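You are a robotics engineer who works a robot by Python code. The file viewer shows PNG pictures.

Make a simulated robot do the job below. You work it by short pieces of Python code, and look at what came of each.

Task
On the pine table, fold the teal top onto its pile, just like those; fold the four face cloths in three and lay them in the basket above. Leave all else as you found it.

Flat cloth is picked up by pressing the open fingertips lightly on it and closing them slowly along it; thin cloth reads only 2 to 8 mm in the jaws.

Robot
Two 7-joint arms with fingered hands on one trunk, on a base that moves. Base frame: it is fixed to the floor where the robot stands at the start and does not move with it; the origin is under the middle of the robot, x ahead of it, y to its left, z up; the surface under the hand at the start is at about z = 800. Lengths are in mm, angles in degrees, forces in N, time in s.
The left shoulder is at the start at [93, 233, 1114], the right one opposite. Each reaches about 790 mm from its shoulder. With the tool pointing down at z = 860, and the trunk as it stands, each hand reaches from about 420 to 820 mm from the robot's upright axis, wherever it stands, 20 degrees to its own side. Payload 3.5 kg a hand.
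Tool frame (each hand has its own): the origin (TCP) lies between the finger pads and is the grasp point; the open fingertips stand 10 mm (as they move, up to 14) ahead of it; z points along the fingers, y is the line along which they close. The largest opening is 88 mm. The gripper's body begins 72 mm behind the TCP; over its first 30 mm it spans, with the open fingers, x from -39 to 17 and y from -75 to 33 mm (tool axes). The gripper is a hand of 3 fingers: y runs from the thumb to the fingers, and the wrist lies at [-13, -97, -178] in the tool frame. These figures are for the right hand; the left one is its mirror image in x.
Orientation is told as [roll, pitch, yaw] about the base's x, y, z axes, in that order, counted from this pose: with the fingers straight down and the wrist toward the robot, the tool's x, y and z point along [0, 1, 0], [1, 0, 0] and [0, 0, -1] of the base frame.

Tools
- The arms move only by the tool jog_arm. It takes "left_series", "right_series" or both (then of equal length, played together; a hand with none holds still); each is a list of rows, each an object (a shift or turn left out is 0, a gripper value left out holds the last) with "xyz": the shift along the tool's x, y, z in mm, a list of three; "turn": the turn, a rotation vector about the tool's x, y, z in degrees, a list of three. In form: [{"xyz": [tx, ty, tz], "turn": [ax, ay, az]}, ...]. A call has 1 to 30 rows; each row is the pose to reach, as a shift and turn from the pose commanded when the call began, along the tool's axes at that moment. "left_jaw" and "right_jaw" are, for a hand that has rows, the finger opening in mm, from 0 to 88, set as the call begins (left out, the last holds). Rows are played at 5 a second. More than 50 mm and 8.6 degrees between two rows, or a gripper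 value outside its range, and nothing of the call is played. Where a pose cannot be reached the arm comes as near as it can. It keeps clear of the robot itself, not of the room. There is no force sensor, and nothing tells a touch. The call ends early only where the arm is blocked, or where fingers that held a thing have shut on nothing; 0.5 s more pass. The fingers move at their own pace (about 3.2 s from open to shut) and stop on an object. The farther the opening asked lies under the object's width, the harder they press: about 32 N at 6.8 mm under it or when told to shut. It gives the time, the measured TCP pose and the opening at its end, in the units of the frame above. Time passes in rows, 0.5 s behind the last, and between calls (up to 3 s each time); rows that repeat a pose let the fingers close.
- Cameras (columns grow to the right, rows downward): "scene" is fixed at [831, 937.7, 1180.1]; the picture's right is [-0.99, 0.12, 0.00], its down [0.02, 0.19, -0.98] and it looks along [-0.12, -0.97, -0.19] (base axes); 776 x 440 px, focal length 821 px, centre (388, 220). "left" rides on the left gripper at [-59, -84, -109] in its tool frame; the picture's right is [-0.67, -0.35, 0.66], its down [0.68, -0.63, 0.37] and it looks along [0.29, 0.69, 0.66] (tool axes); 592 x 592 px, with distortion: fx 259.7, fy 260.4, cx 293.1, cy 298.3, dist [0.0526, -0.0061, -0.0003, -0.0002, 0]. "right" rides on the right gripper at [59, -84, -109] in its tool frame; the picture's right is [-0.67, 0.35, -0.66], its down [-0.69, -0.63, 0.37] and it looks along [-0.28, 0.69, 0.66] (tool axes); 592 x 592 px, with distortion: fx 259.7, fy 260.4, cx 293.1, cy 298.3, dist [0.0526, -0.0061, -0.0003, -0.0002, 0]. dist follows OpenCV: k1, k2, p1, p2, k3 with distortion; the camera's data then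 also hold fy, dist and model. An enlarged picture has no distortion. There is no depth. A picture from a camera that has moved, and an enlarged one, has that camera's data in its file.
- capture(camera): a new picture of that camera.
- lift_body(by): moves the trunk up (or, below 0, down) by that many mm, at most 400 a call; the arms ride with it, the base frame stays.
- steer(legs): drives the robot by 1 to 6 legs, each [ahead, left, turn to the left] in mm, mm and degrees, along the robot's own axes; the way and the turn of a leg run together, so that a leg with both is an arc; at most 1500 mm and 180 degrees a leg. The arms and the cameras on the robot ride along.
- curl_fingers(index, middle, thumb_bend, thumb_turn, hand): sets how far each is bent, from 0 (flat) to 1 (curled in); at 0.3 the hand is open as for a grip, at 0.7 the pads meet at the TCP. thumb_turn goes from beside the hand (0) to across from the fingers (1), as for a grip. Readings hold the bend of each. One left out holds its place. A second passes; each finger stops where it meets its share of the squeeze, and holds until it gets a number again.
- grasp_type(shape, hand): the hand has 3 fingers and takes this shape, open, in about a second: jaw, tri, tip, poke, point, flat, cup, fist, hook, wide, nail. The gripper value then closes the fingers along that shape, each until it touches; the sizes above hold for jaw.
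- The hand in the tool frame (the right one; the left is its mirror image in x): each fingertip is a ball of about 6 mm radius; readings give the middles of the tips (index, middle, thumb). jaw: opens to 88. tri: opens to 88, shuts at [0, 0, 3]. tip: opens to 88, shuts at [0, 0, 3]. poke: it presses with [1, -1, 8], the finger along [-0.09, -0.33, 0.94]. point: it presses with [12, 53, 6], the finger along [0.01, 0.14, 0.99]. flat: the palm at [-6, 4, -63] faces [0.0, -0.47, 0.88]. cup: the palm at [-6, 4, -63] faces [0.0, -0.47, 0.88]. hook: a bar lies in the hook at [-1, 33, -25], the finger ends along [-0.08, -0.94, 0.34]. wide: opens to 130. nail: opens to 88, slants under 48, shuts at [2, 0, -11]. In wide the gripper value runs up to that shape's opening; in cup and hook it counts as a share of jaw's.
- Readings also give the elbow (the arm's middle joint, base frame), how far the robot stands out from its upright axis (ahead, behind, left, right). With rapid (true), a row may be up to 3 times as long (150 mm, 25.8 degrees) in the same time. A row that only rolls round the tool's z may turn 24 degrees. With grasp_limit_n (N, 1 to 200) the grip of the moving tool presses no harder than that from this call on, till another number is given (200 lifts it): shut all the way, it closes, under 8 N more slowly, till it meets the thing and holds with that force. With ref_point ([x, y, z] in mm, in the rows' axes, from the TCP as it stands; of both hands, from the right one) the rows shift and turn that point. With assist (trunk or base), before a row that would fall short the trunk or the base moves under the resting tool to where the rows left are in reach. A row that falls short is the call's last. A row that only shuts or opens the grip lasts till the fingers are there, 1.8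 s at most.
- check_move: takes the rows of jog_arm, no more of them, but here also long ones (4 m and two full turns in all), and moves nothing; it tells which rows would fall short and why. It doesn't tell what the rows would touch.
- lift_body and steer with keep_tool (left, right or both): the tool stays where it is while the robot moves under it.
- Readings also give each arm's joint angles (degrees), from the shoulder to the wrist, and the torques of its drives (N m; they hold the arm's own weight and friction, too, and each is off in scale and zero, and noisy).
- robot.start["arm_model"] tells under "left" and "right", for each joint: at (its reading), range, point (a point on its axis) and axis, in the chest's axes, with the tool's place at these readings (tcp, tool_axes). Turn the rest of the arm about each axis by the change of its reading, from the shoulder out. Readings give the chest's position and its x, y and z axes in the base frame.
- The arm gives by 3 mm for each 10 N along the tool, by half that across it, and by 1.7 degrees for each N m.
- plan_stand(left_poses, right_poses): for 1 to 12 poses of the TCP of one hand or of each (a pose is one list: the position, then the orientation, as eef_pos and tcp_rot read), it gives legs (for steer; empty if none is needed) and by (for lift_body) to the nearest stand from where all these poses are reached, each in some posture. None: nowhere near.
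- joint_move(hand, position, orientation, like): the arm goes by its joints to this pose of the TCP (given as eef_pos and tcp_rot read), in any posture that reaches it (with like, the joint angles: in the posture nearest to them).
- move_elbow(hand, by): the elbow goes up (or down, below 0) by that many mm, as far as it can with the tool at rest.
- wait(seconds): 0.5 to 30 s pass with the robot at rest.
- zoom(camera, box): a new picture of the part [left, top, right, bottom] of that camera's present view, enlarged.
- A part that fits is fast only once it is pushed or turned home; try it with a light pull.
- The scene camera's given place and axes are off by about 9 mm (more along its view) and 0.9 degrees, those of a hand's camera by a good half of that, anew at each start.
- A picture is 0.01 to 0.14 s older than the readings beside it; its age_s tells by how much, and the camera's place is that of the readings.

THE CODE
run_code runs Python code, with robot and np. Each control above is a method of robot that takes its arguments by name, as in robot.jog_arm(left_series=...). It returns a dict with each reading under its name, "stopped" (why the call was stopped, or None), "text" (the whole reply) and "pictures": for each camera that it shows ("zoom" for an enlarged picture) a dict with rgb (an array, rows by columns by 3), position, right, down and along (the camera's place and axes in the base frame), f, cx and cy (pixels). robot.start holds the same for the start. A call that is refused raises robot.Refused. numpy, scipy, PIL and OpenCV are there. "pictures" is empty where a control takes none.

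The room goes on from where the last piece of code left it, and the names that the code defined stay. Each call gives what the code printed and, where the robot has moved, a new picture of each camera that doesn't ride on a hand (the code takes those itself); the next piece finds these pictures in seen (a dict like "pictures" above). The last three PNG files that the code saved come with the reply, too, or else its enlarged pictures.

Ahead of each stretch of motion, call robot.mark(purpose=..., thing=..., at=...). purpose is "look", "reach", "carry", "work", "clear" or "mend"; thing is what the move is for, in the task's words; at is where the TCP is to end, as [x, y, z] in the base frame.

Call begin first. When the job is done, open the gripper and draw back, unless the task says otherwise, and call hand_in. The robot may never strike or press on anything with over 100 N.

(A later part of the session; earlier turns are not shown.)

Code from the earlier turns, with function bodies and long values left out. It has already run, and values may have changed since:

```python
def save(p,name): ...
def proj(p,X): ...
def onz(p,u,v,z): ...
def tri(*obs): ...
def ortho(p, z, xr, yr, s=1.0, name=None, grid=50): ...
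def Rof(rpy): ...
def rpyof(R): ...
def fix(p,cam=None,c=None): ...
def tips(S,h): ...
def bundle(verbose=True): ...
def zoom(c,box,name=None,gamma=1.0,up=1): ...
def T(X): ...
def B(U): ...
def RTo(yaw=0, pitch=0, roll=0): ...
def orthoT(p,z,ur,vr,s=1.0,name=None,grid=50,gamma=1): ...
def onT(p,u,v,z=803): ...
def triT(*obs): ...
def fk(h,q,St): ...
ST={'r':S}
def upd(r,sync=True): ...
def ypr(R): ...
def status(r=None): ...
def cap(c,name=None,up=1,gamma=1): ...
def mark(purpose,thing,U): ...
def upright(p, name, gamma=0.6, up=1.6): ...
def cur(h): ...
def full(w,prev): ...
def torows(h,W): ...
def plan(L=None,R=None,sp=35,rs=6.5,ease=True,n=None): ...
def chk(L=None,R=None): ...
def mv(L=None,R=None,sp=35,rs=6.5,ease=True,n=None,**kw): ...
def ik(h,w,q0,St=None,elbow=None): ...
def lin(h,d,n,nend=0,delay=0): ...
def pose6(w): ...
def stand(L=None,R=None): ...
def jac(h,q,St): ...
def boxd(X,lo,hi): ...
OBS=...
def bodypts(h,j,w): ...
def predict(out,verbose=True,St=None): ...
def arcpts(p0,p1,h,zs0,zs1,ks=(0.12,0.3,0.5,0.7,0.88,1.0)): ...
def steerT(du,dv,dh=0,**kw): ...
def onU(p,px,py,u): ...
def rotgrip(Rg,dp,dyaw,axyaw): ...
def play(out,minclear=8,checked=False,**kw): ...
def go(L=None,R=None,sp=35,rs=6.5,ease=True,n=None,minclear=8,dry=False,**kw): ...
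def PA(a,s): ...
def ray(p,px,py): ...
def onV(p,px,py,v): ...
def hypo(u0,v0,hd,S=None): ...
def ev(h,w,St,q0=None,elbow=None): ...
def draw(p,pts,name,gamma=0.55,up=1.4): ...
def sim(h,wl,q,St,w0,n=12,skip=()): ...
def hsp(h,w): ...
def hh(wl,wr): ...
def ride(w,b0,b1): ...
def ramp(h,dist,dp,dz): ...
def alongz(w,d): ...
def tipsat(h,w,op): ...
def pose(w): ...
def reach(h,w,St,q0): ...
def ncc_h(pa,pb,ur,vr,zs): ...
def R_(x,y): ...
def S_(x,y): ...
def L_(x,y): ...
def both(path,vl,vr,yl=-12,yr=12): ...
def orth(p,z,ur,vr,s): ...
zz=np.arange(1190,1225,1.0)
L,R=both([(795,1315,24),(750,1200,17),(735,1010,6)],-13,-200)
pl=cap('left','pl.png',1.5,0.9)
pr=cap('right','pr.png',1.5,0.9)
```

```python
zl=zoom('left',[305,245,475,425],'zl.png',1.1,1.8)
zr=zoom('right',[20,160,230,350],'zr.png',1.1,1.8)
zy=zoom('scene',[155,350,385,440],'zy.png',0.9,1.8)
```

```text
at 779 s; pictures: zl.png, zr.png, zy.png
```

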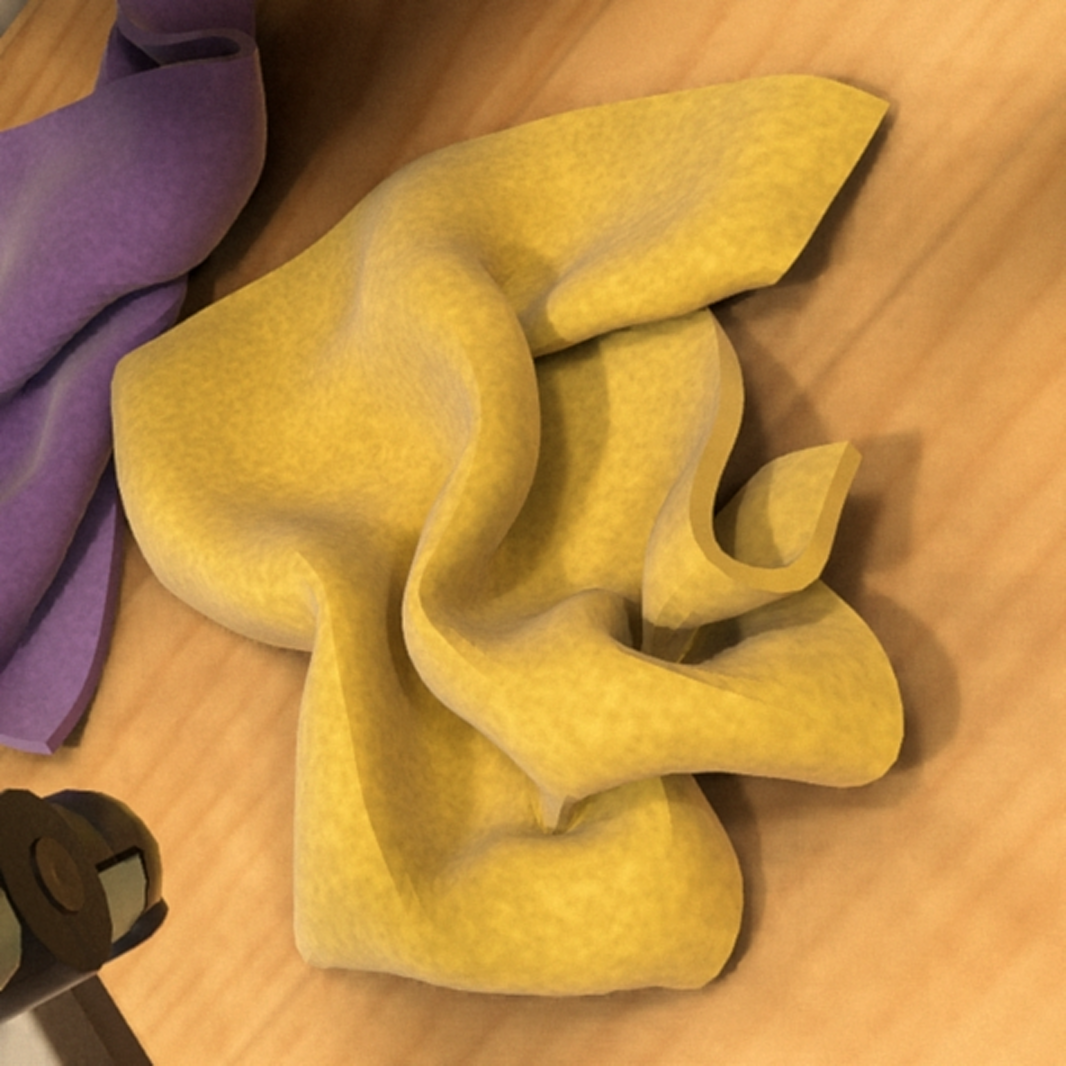

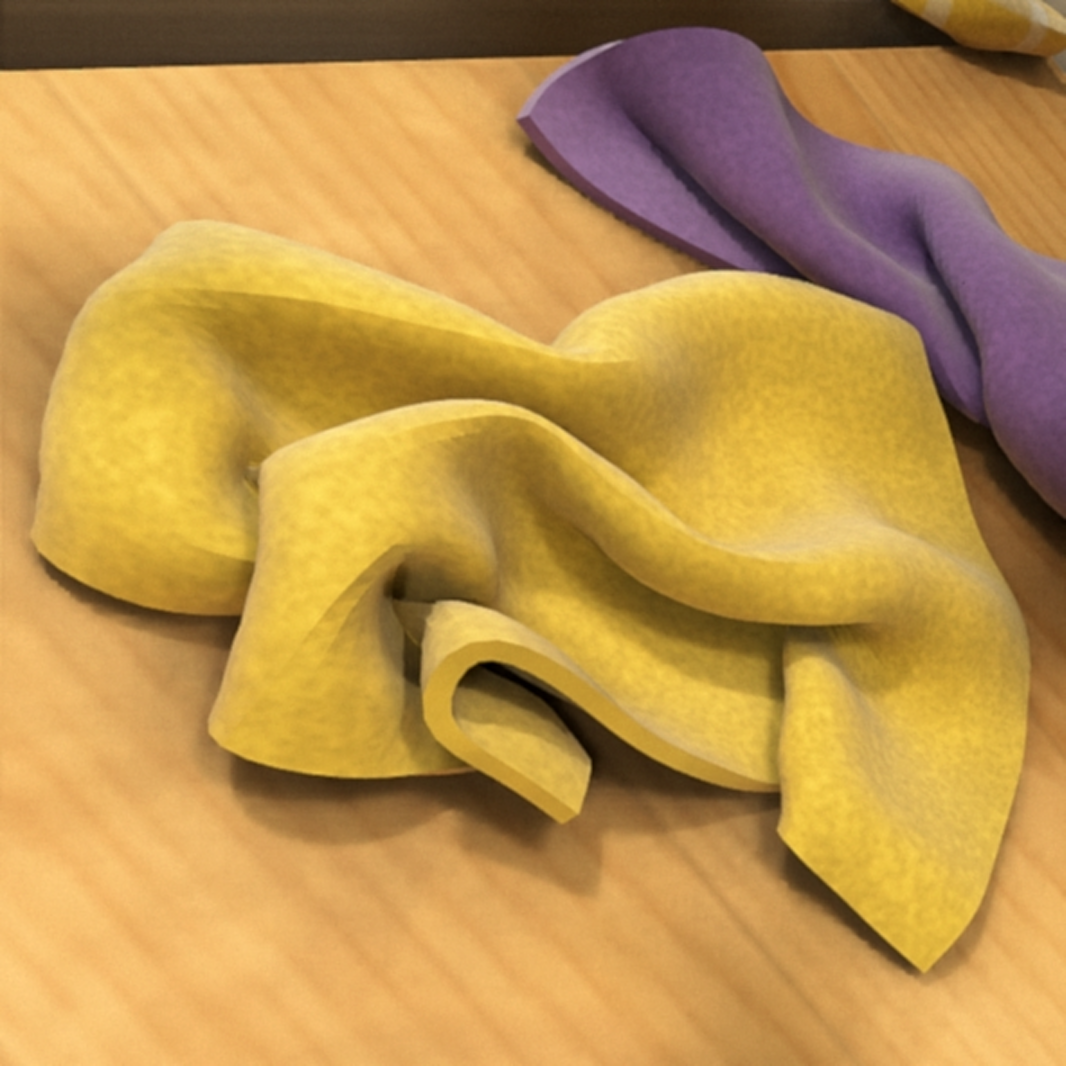

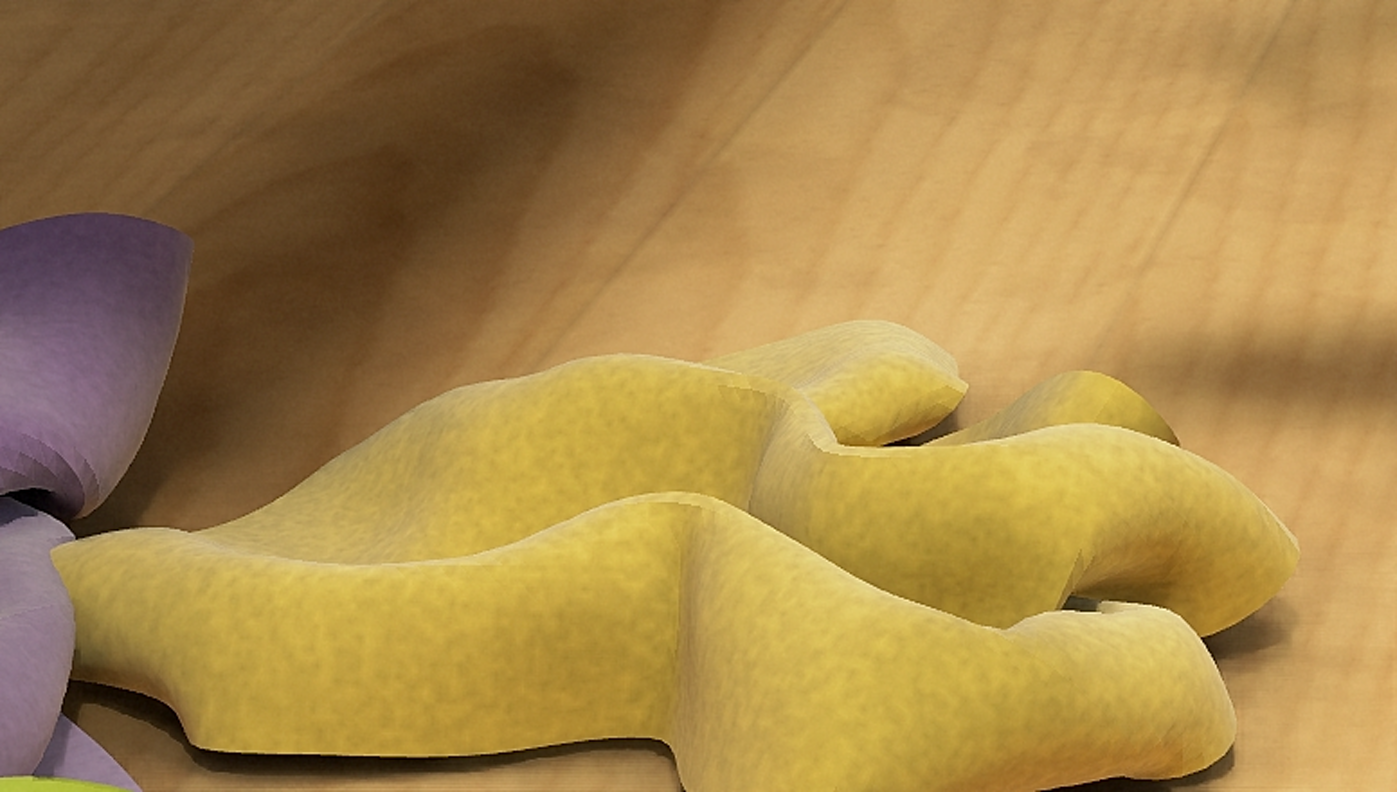

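```python
def tz(a,b): 
    P,e=triT((zl,a[0]/1.8,a[1]/1.8),(zr,b[0]/1.8,b[1]/1.8));return P.round(1),e
for nm,a,b in [('Y1',(853,449),(570,818)),('Y1side',(775,458),(592,765)),('Y1e1',(815,560),(455,752)),('loop',(740,575),(440,665)),('loop2',(705,500),(540,660)),('down',(728,370),(720,778)),('Y2',(889,103),(926,972)),('Y2e1',(778,283),(779,832)),('Y2side',(815,76),(978,912)),('Y2side2',(420,160),(1025,640)),('far',(120,362),(915,328)),('flaproot',(548,330),(800,645)),('lobe',(890,770),(212,725))]:
    print(nm,tz(a,b))
```

```text
Y1 (array([729.7, 301. , 817. ]), [0.2, 0.2])
Y1side (array([742.1, 309.5, 813.6]), [0.4, 0.4])
Y1e1 (array([719.7, 322.2, 819.5]), [0.3, 0.3])
loop (array([719. , 333.1, 837.7]), [0.3, 0.3])
loop2 (array([732.2, 325.8, 840.8]), [0.6, 0.6])
down (array([771.8, 297. , 798.9]), [1.1, 1.1])
Y2 (array([782.1, 230.8, 799.8]), [0.5, 0.5])
Y2e1 (array([769.4, 277.7, 808.5]), [0.6, 0.6])
Y2side (array([793.8, 235.2, 812.3]), [2.1, 2.1])
Y2side2 (array([877.8, 289.9, 801. ]), [0.3, 0.3])
far (array([902.7, 382.8, 818.8]), [0.2, 0.2])
flaproot (array([798.5, 312.3, 819.2]), [0.7, 0.7])
lobe (array([689.5, 344.3, 817.7]), [0.9, 0.9])
at 779 s; pictures: none, as the robot has not moved
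```

```python
yellowbox=OBS.pop('yellow')
G=(731,310,818,62,46,0)
print(np.round(tipsat('right',G,20)),np.round(tipsat('right',G,0)))
Rw=[(690,215,930,38,24,0),(708,266,835,62,44,0)]
go(R=Rw+[G],sp=30,dry=True)
print([hh(cur('left'),w) for w in Rw+[G]])
```

```text
[[733. 324. 827.]
 [745. 317. 827.]
 [726. 301. 805.]] [[730. 318. 820.]
 [742. 311. 820.]
 [730. 308. 812.]]
right clear {'shelf': 118, 'table': 11} end elbow [435. -21. 984.] q [ 51  31 -61  63 -10  28  49] lim 26 err 0
[(145, 0, 2, 'shelf', 126), (161, 0, 3, 'shelf', 126), (147, 0, 3, 'shelf', 126)]
at 779 s; pictures: scene
```

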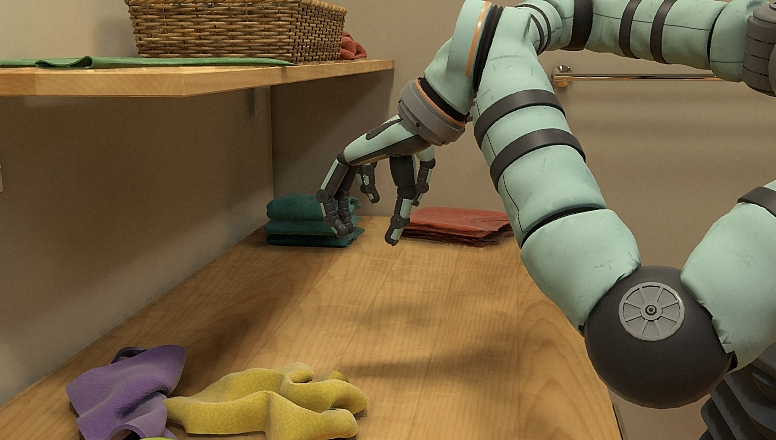

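```python
go(R=[(690,215,930,38,24,0),(709,268,832,62,44,0)],sp=[32,24],rj=20)
print([T(t).round(1) for t in tips(ST['r'],'right')])
zr=zoom('right',[150,230,400,480],'zr.png',1.1,1.7)
zl=zoom('left',[390,270,510,390],'zl.png',1.1,1.7)
G=(729.5,309,820,62,44,0)
pts=tipsat('right',G,20)+tipsat('right',G,0);print(np.round(pts))
draw(zr,pts,'zr.png',1.1,1.7);draw(zl,pts,'zl.png',1.1,1.7)
```

```text
right clear {'shelf': 118, 'table': 30} end elbow [419. -72. 999.] q [ 48  41 -62  76 -10  24  53] lim 26 err 0
t 782.0 stopped None base [150.2 310.3] 0.5 chest [ 160.   308.8 1166.6] bow 7.0 travel [-243.0, 212.0] out [590.0, 250.0, 370.0, 460.0]
  left [ 682.8  387.9 1010.5] [-11.4   5.9   0. ] w 34.8 elbow [451.4 611.8 997. ] q [  54   23  -25  111   68 -126   81]
  right [709.1 266.6 831.5] [62.  44.1 -0.1] w 19.1 elbow [ 418.8  -76.9 1002. ] q [ 49  42 -63  77  -6  23  51]
[array([711.1, 281. , 841.5]), array([724. , 274.6, 839.1]), array([704.8, 257.5, 818.2])]
[[731. 323. 829.]
 [744. 317. 829.]
 [725. 300. 807.]
 [728. 317. 822.]
 [740. 310. 822.]
 [728. 306. 814.]]
at 782 s; pictures: scene, zr.png, zl.png
```

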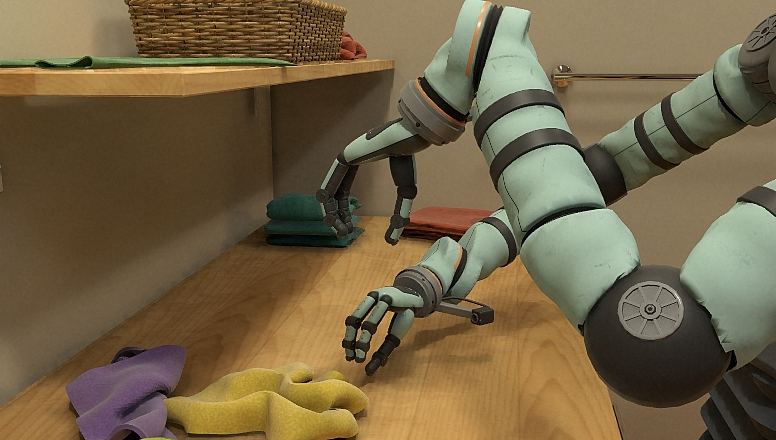

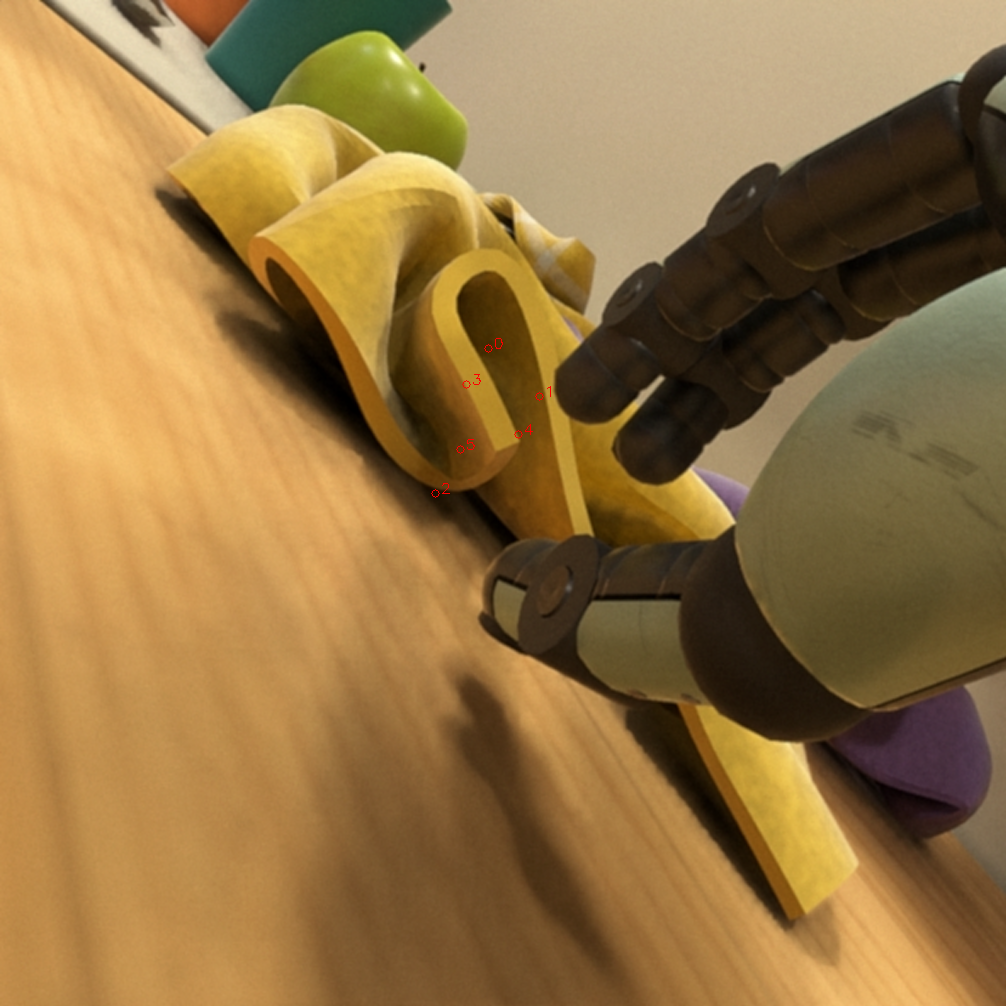

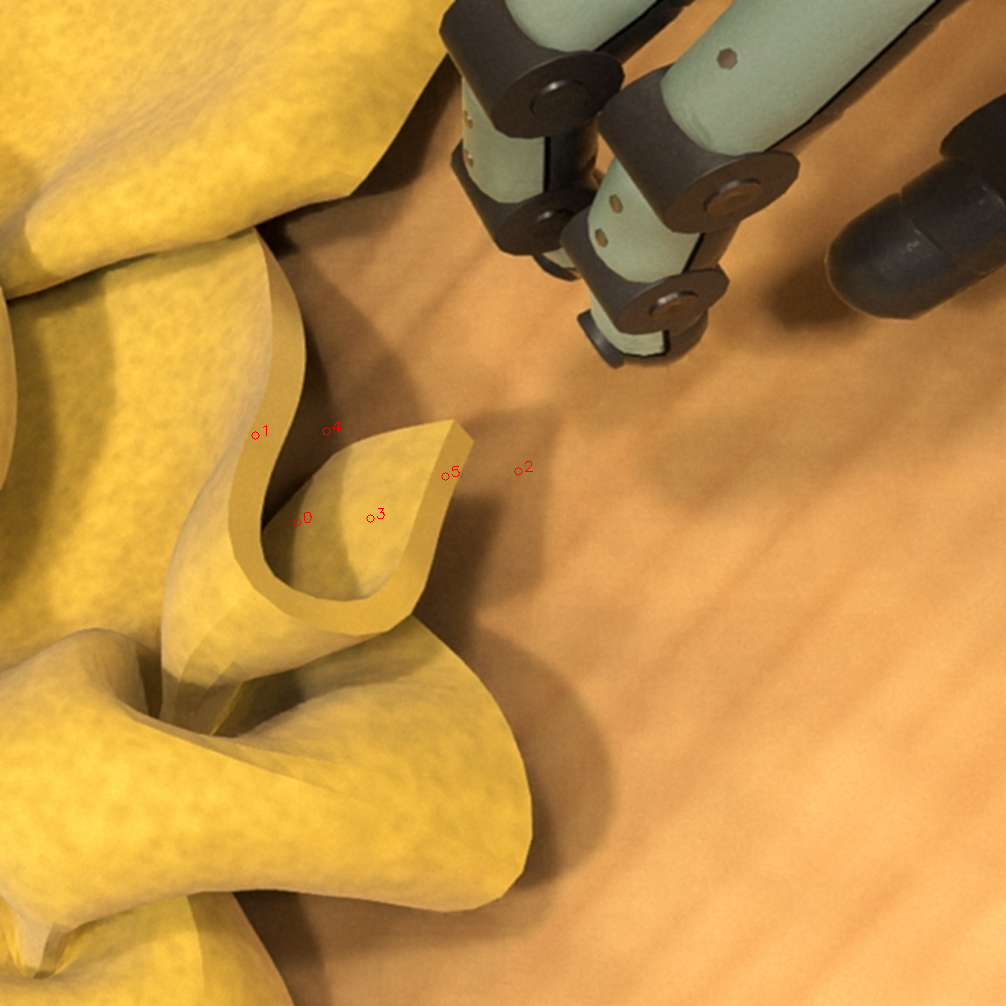

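```python
def tz(a,b): 
    P,e=triT((zl,a[0]/1.7,a[1]/1.7),(zr,b[0]/1.7,b[1]/1.7));return P.round(1),e
def epi(a,zs_):
    return [onT(zl,a[0]/1.7,a[1]/1.7,z) for z in zs_]
print('tip',tz((463,430),(508,445)))
for a in [(402,605),(350,617),(280,590),(245,530),(275,420)]:
    best=None
    for b in [(508,445),(490,410),(470,370),(455,335),(445,305),(450,280),(468,264),(490,260),(512,272),(530,305),(545,350),(555,400),(565,450),(575,500)]:
        P,e=tz(a,b)
        if best is None or e[0]<best[1][0]: best=(P,e,b)
    print(a,best)
for a in [(345,447),(300,485)]:
    print(a,[tz(a,b) for b in [(500,468),(480,482),(460,488)]])
print('Y2',tz((463,430),(508,445)), onT(zr,795/1.7,918/1.7,801))
```

```text
tip (array([727.8, 300.3, 821.2]), [1.0, 1.0])
(402, 605) (array([712.9, 324.5, 833.5]), [0.8, 0.8], (450, 280))
(350, 617) (array([716.9, 329.3, 833. ]), [0.7, 0.7], (450, 280))
(280, 590) (array([729.7, 331.3, 825.4]), [0.4, 0.4], (455, 335))
(245, 530) (array([728. , 329.2, 842.5]), [0.8, 0.8], (512, 272))
(275, 420) (array([742.8, 313.3, 830.6]), [0.8, 0.8], (555, 400))
(345, 447) [(array([741.7, 309.7, 814.7]), [0.7, 0.7]), (array([742.8, 310. , 810.6]), [0.7, 0.7]), (array([743. , 310.8, 807.7]), [2.3, 2.3])]
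(300, 485) [(array([746. , 315.7, 812.6]), [2.6, 2.6]), (array([747.3, 316.3, 808.2]), [1.3, 1.3]), (array([747.5, 317.1, 805.2]), [0.4, 0.4])]
Y2 (array([727.8, 300.3, 821.2]), [1.0, 1.0]) [790.1 233.9 801. ]
at 782 s; pictures: none, as the robot has not moved
```

```python
G=(727.5,309,822,43,44,0)
go(R=[(721,284,824,47,44,0),G],sp=[10,8],rs=5,rj=16,quiet=True)
print([T(t).round(1) for t in tips(ST['r'],'right')])
zr=zoom('right',[180,260,380,460],'zr.png',1.1,1.5)
zl=zoom('left',[390,270,510,390],'zl.png',1.1,1.5)
```

```text
right clear {'table': 20} end elbow [385. -21. 936.] q [ 38  27 -47  80  -4  -4  47] lim 49 err 0
[array([733.2, 319.7, 829.2]), array([742.7, 310.4, 829.2]), array([720.4, 301.7, 810.1])]
at 784 s; pictures: scene, zr.png, zl.png
```

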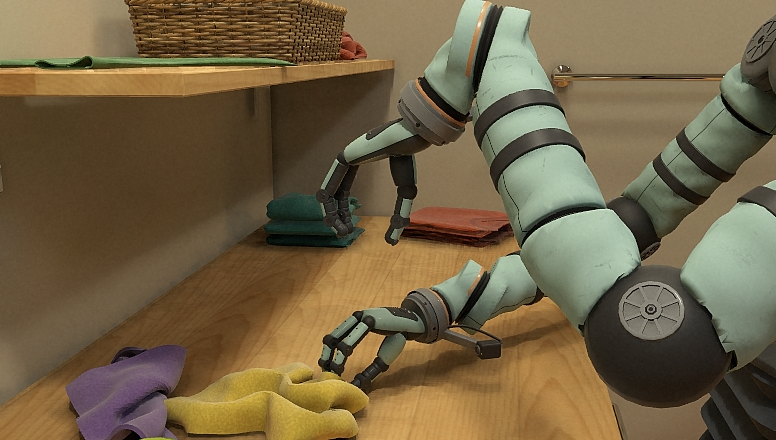

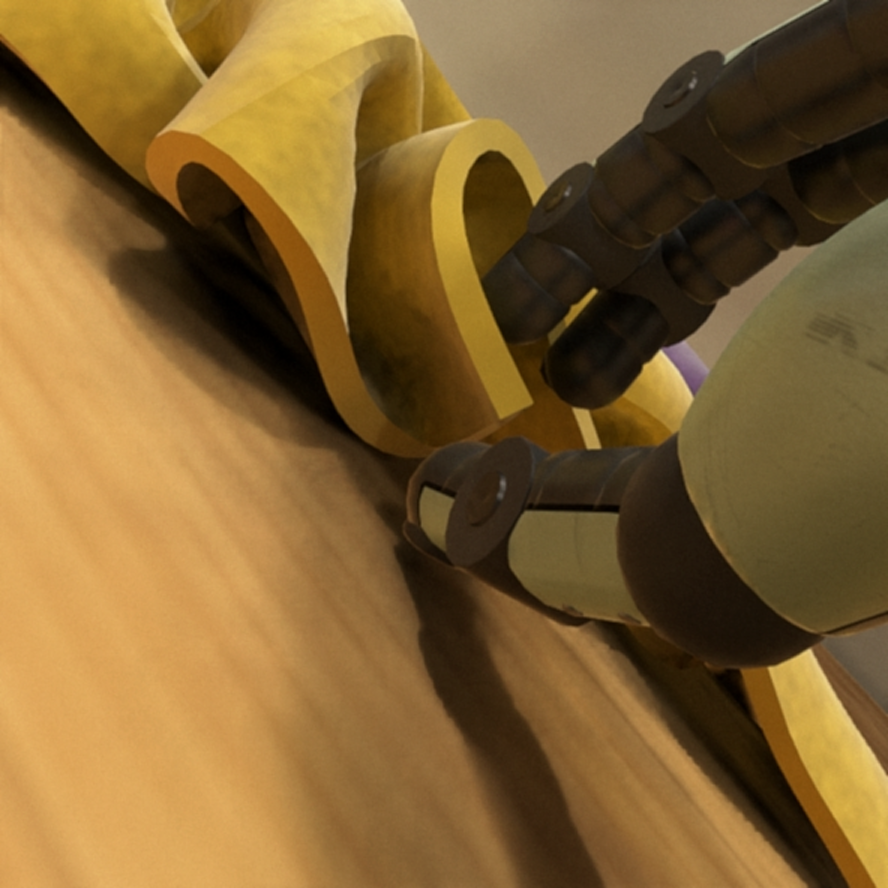

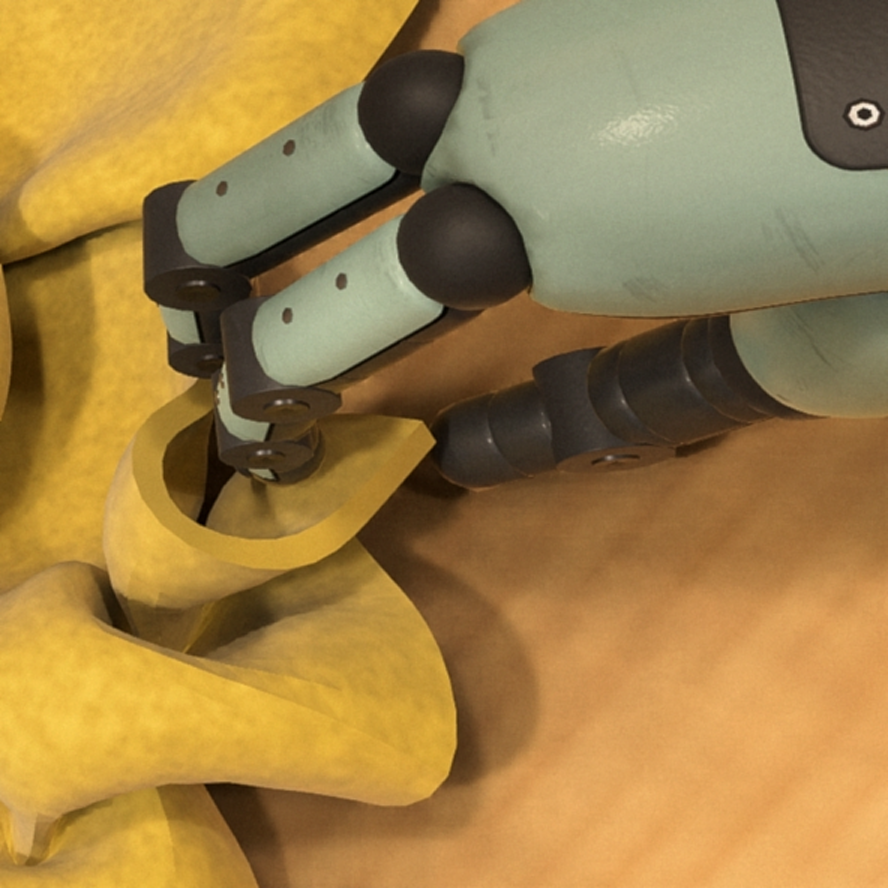

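```python
def tz(a,b): 
    P,e=triT((zl,a[0]/1.5,a[1]/1.5),(zr,b[0]/1.5,b[1]/1.5));return P.round(1),e
print('tip',tz((427,428),(515,412)))
for a in [(345,520),(300,550),(250,555)]:
    print(a,min([(tz(a,b),b) for b in [(495,370),(475,325),(458,280),(449,240),(448,200),(455,160),(475,137)]],key=lambda t:t[0][1][0]))
print('side',[tz((335,415),b) for b in [(480,440),(450,450)]])
```

```text
tip (array([720.4, 305.7, 821.5]), [0.3, 0.3])
(345, 520) ((array([715.9, 324.5, 830.1]), [0.6, 0.6]), (449, 240))
(300, 550) ((array([714.4, 331.6, 837.3]), [0.2, 0.2]), (455, 160))
(250, 555) ((array([720. , 335.5, 837. ]), [0.6, 0.6]), (455, 160))
side [(array([735.8, 310.7, 813.6]), [0.3, 0.3]), (array([737. , 311.6, 810. ]), [1.7, 1.7])]
at 784 s; pictures: none, as the robot has not moved
```

```python
play({'right':lin('right',[-2,9.5,0,0,0],2,5)},rj=0,lim=18,quiet=True)
mark('work','yellow face cloth: draw out the hem',(600,215,890))
go(R=[(712,298,845,43,40,0),(680,268,880,40,32,0)],sp=[12,18])
zl=zoom('left',[300,200,560,460],'zl.png',1.1,1.6)
zr=zoom('right',[100,180,400,480],'zr.png',1.1,1.5)
```

```text
right clear {'table': 26} end elbow [ 399.  -97. 1000.] q [ 44  45 -55 107  19 -35  59] lim 36 err 0
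t 787.6 stopped None base [150.2 310.3] 0.5 chest [ 159.7  308.8 1166.5] bow 7.0 travel [-243.0, 212.0] out [590.0, 250.0, 370.0, 480.0]
  left [ 682.8  387.9 1010.4] [-11.4   5.9   0. ] w 34.8 elbow [451.4 611.8 997. ] q [  54   23  -25  111   68 -126   81]
  right [679.4 267.  879.7] [39.9 32.3  0.1] w 0.0 elbow [ 399.1  -99.8 1001. ] q [ 44  46 -56 108  17 -35  61]
at 788 s; pictures: scene, zl.png, zr.png
```

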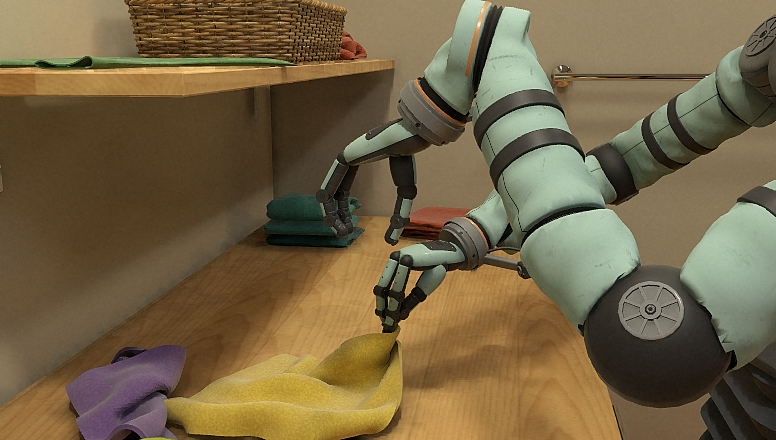

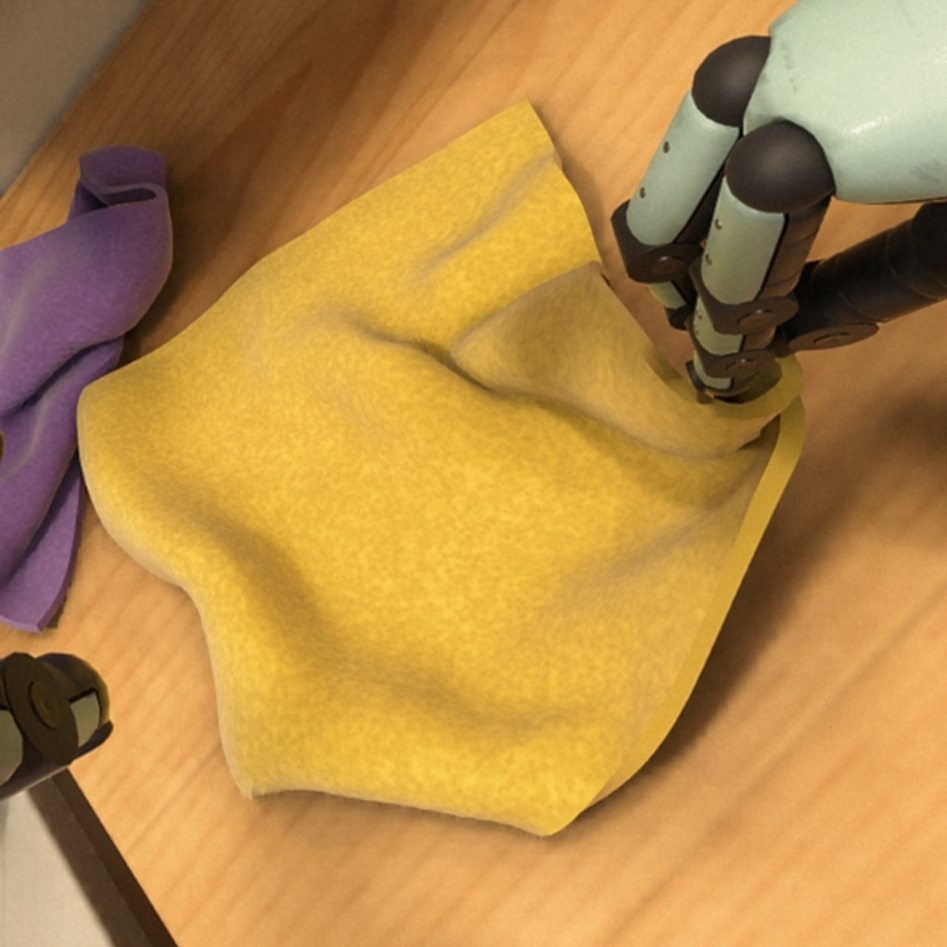

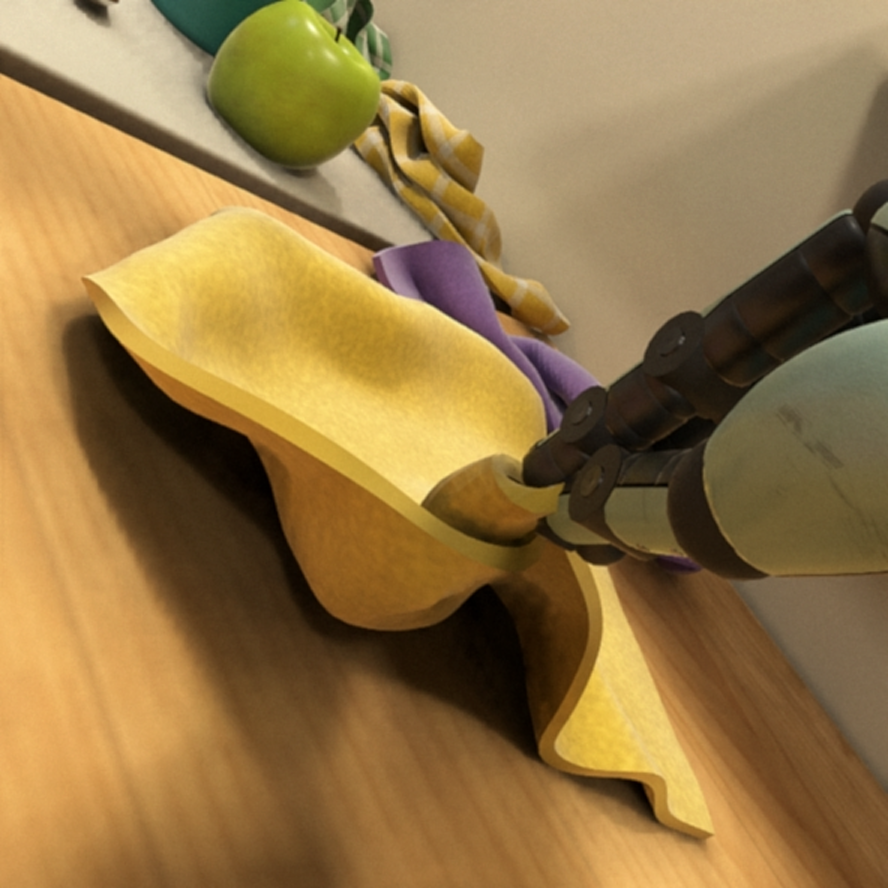

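```python
def tz(a,b): 
    P,e=triT((zl,a[0]/1.6,a[1]/1.6),(zr,b[0]/1.5,b[1]/1.5));return P.round(1),e
print('Y2',tz((527,102),(711,835)),'bump',tz((556,158),(655,778)),'low',tz((598,262),(548,755)),'fold',tz((555,835),(88,278)))
pl=cap('left')
orthoT(pl,806,(620,940),(180,480),3,'o1.png',gamma=1.1)
z5=zoom('left',[440,280,540,380],'z5.png',1.1,1.5)
zy=zoom('scene',[250,300,430,440],'zy.png',0.9,1.6)
```

```text
Y2 (array([822.2, 190.6, 805.6]), [1.1, 1.1]) bump (array([788.9, 214.4, 815.4]), [0.9, 0.9]) low (array([759.8, 237.5, 804. ]), [0.1, 0.1]) fold (array([662.3, 382.7, 813.8]), [1.9, 1.9])
at 788 s; pictures: o1.png, z5.png, zy.png
```

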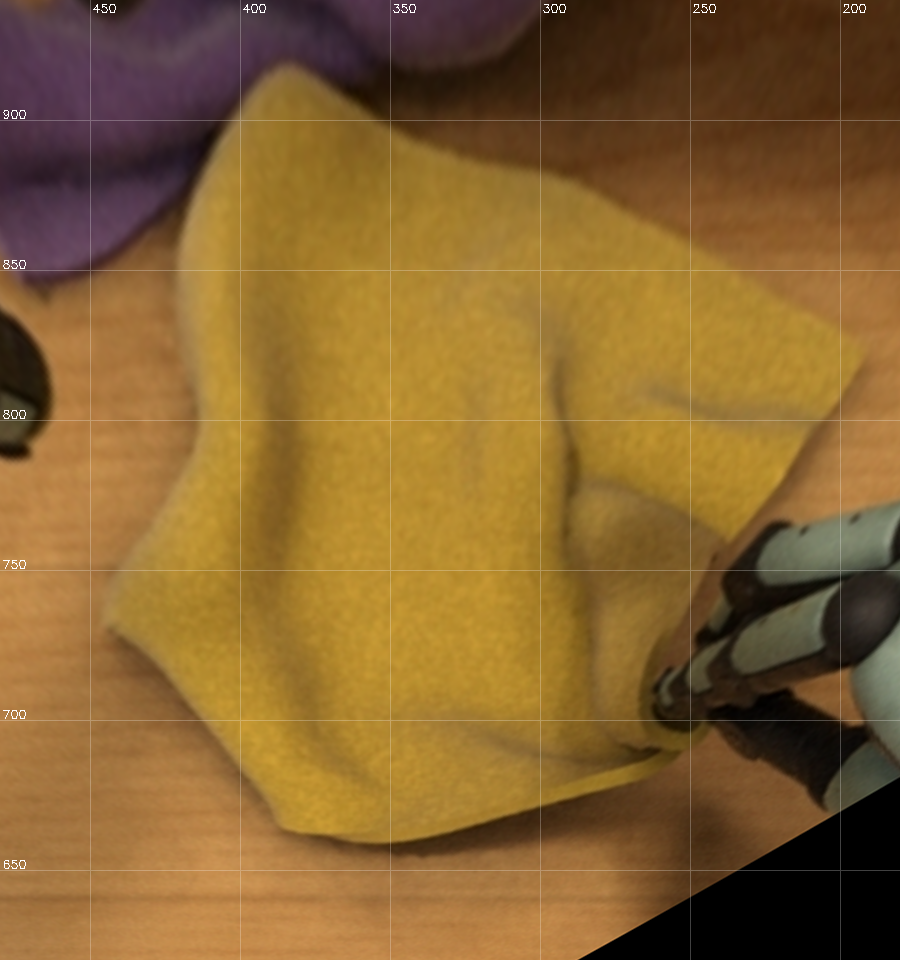

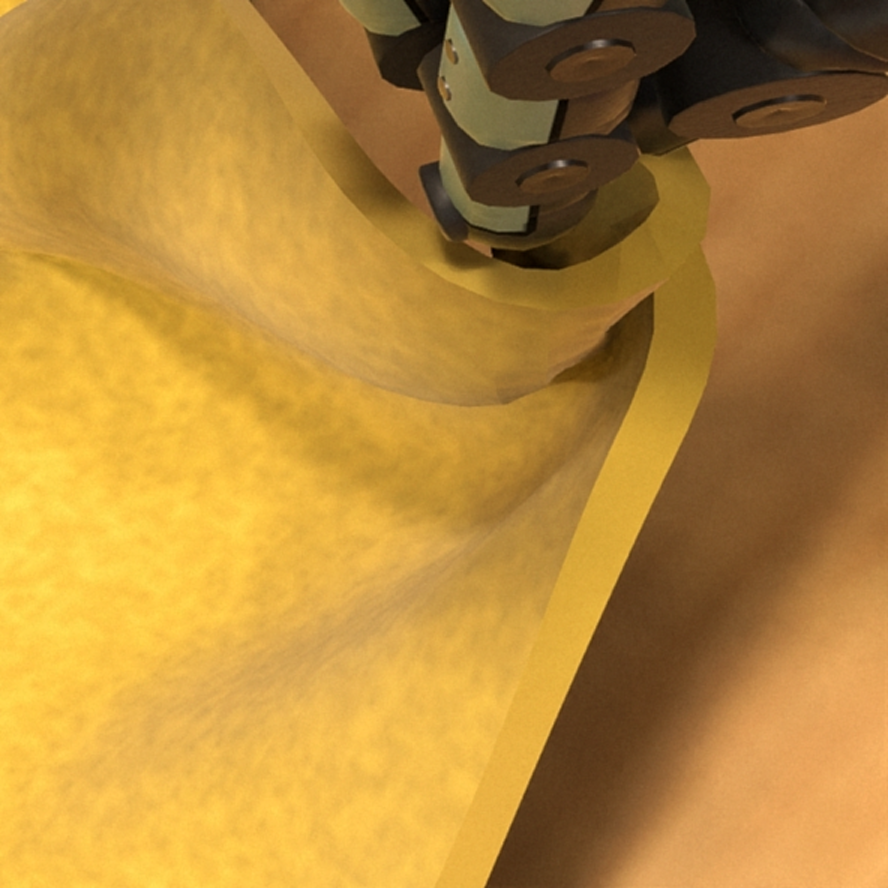

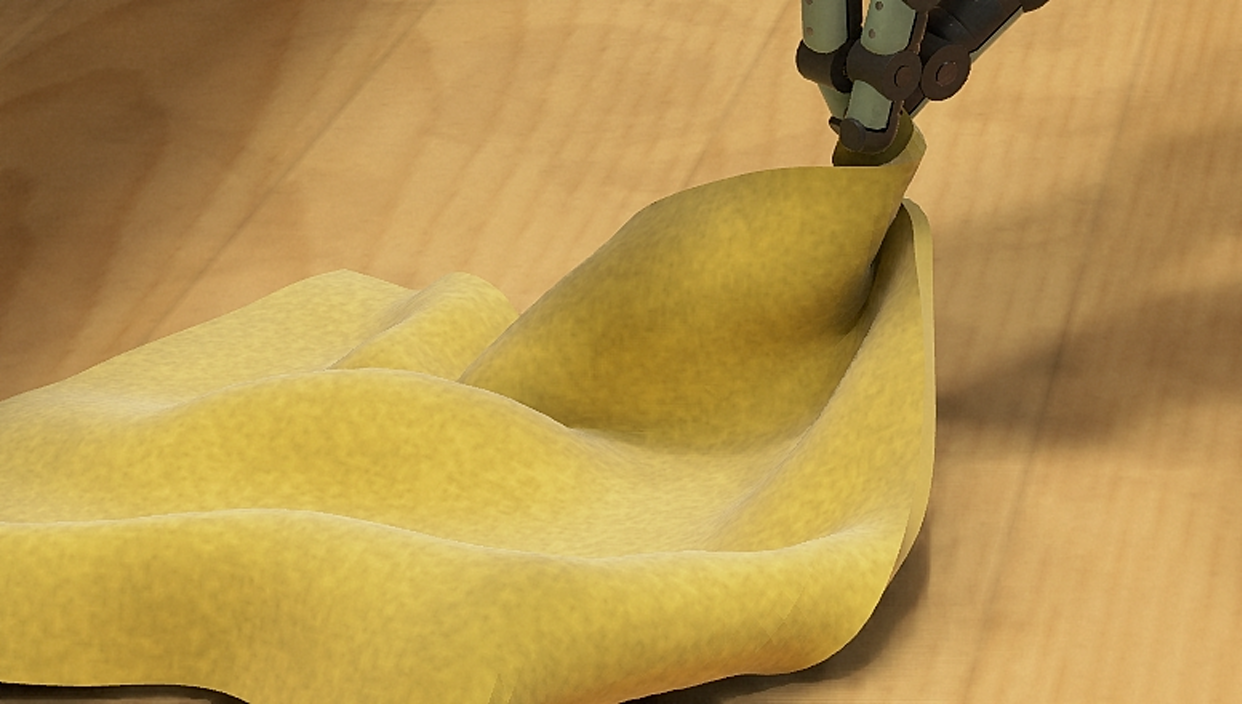

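```python
mark('carry','yellow face cloth to the free part of the table',(640,-200,845))
go(R=[(640,232,856,22,26,0),(592,196,845,2,22,0)],sp=18)
zl=zoom('left',[330,180,592,480],'zl.png',1.1,1.4)
steerT(45,-395,-0.5)
pl=cap('left','pl.png',1.5,1.0)
zs=zoom('scene',[290,220,530,370],'zs.png',0.9,1.6)
```

```text
right clear {'table': 92} end elbow [294. -63. 907.] q [ 19  32 -44 126   9 -91  85] lim 17 err 0
t 789.9 stopped None base [150.2 310.3] 0.5 chest [ 159.   309.  1166.9] bow 7.0 travel [-243.0, 212.0] out [590.0, 250.0, 370.0, 450.0]
  left [ 682.8  388.1 1010.4] [-11.4   5.9   0. ] w 34.8 elbow [451.4 611.8 998. ] q [  54   23  -25  111   68 -126   81]
  right [591.8 194.7 844.7] [ 1.9 21.9  0. ] w 0.0 elbow [290.4 -62.  905. ] q [ 19  31 -44 127   9 -91  85]
t 793.0 stopped None base [193.3 -89. ] 0.2 chest [ 203.9  -91.7 1166.9] bow 7.0 travel [-243.0, 211.0] out [590.0, 250.0, 370.0, 450.0]
  left [ 727.9  -14.8 1010.3] [-11.6   5.9   0. ] w 34.8 elbow [497.1 210.7 998. ] q [  54   23  -25  111   68 -126   81]
  right [ 636.  -207.1  844.7] [ 1.7 21.9 -0.1] w 0.0 elbow [ 333.7 -461.7  905. ] q [ 19  31 -44 127   9 -92  85]
at 793 s; pictures: scene, zl.png, pl.png, zs.png
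```

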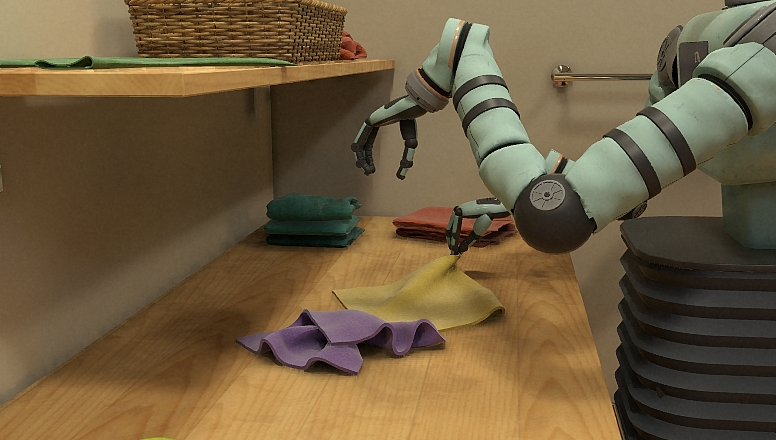

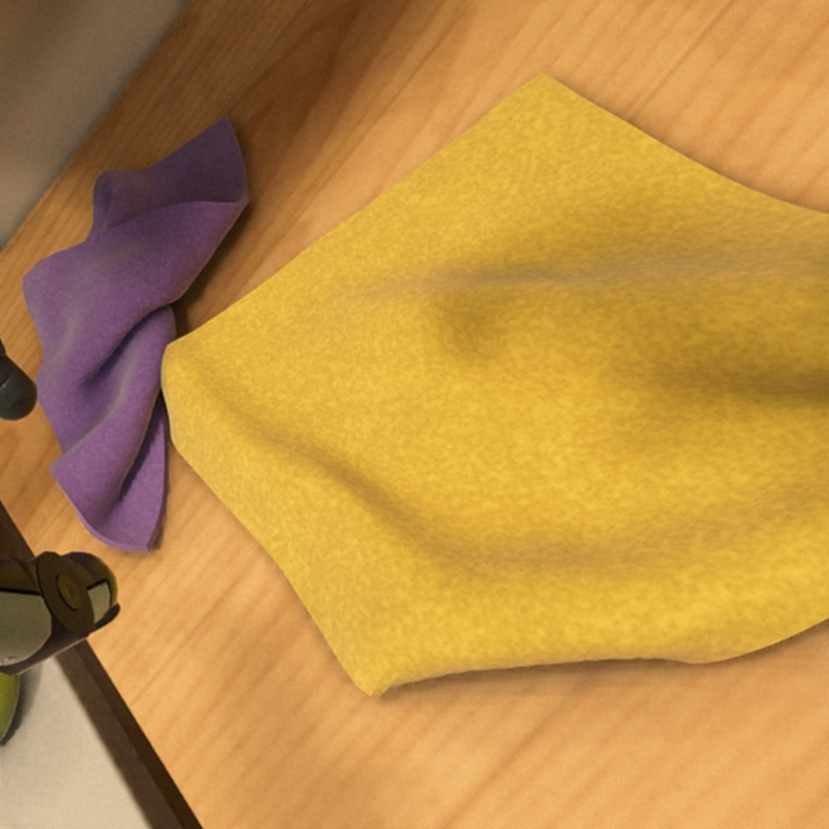

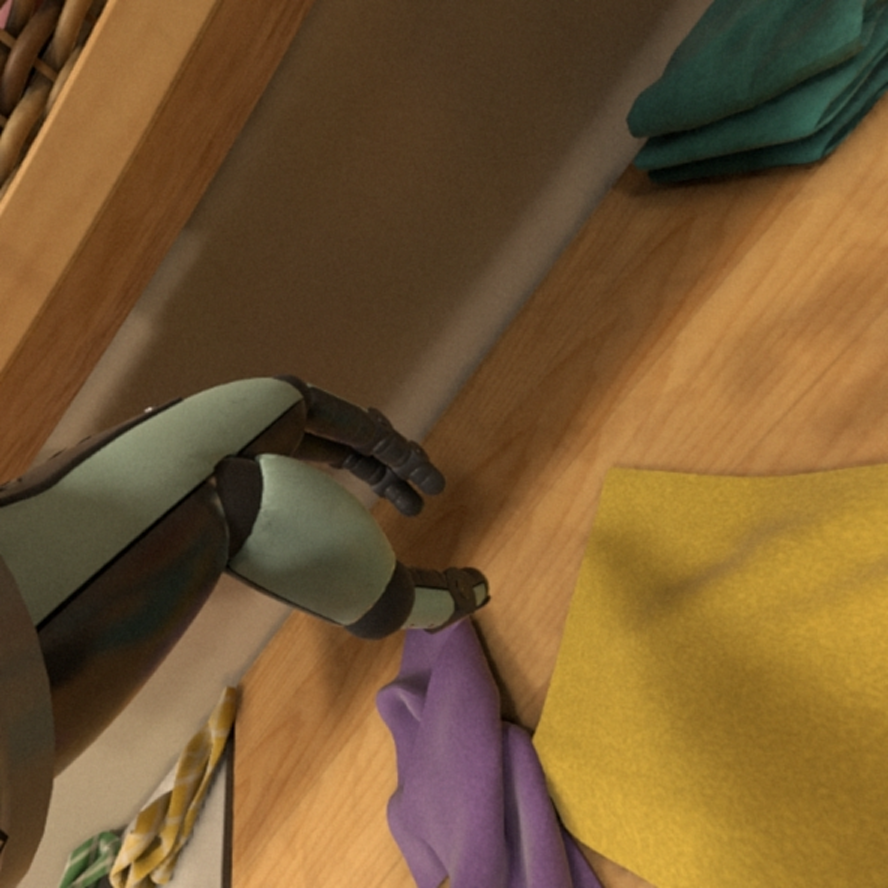

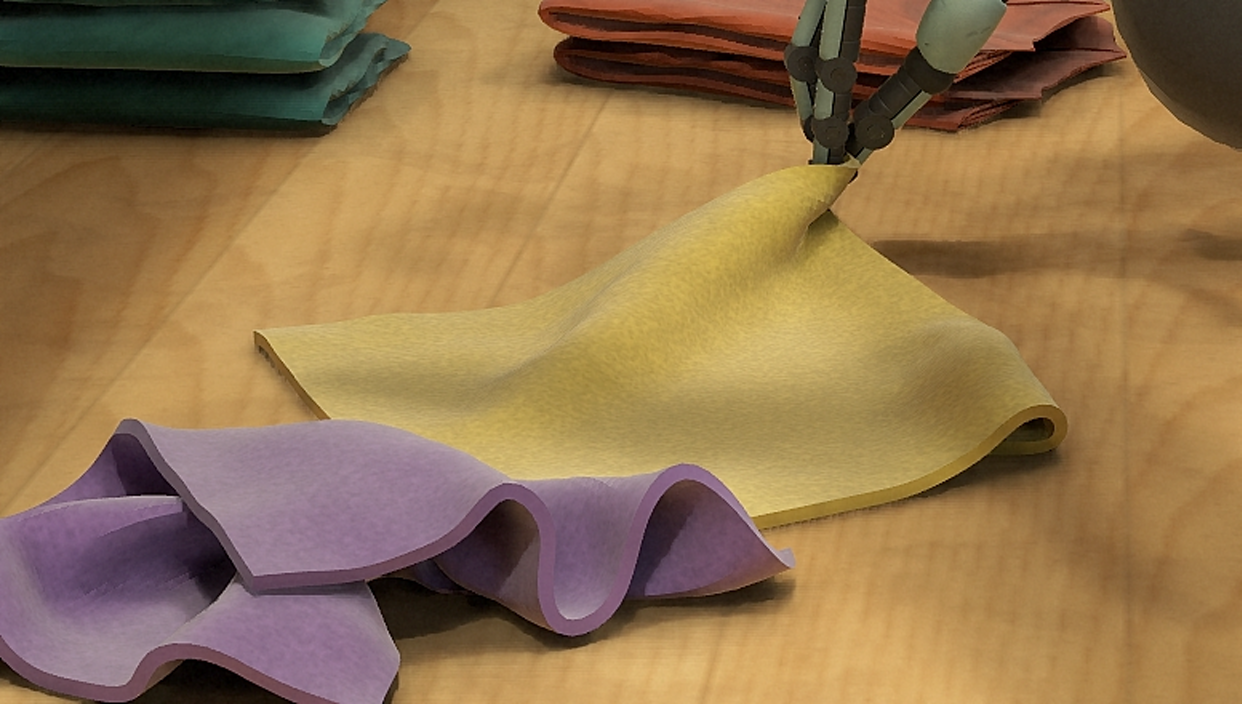

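```python
print('Y2',triT((pl,608/1.5,468/1.5),(zs,255/1.6,332/1.6)))
print('edge',[onT(pl,x/1.5,y/1.5,806).round(0) for x,y in [(700,475),(780,476),(590,540),(560,650)]])
orthoT(pl,806,(600,940),(-180,300),2.4,'o1.png',gamma=1.0)
zl=zoom('left',[350,260,510,420],'zl.png',1.0,1.3)
```

```text
Y2 (array([824.7, -90.2, 804. ]), [0.5, 0.5])
edge [array([ 764., -120.,  806.]), array([ 728., -142.,  806.]), array([795., -33., 806.]), array([758.,  45., 806.])]
at 793 s; pictures: o1.png, zl.png
```

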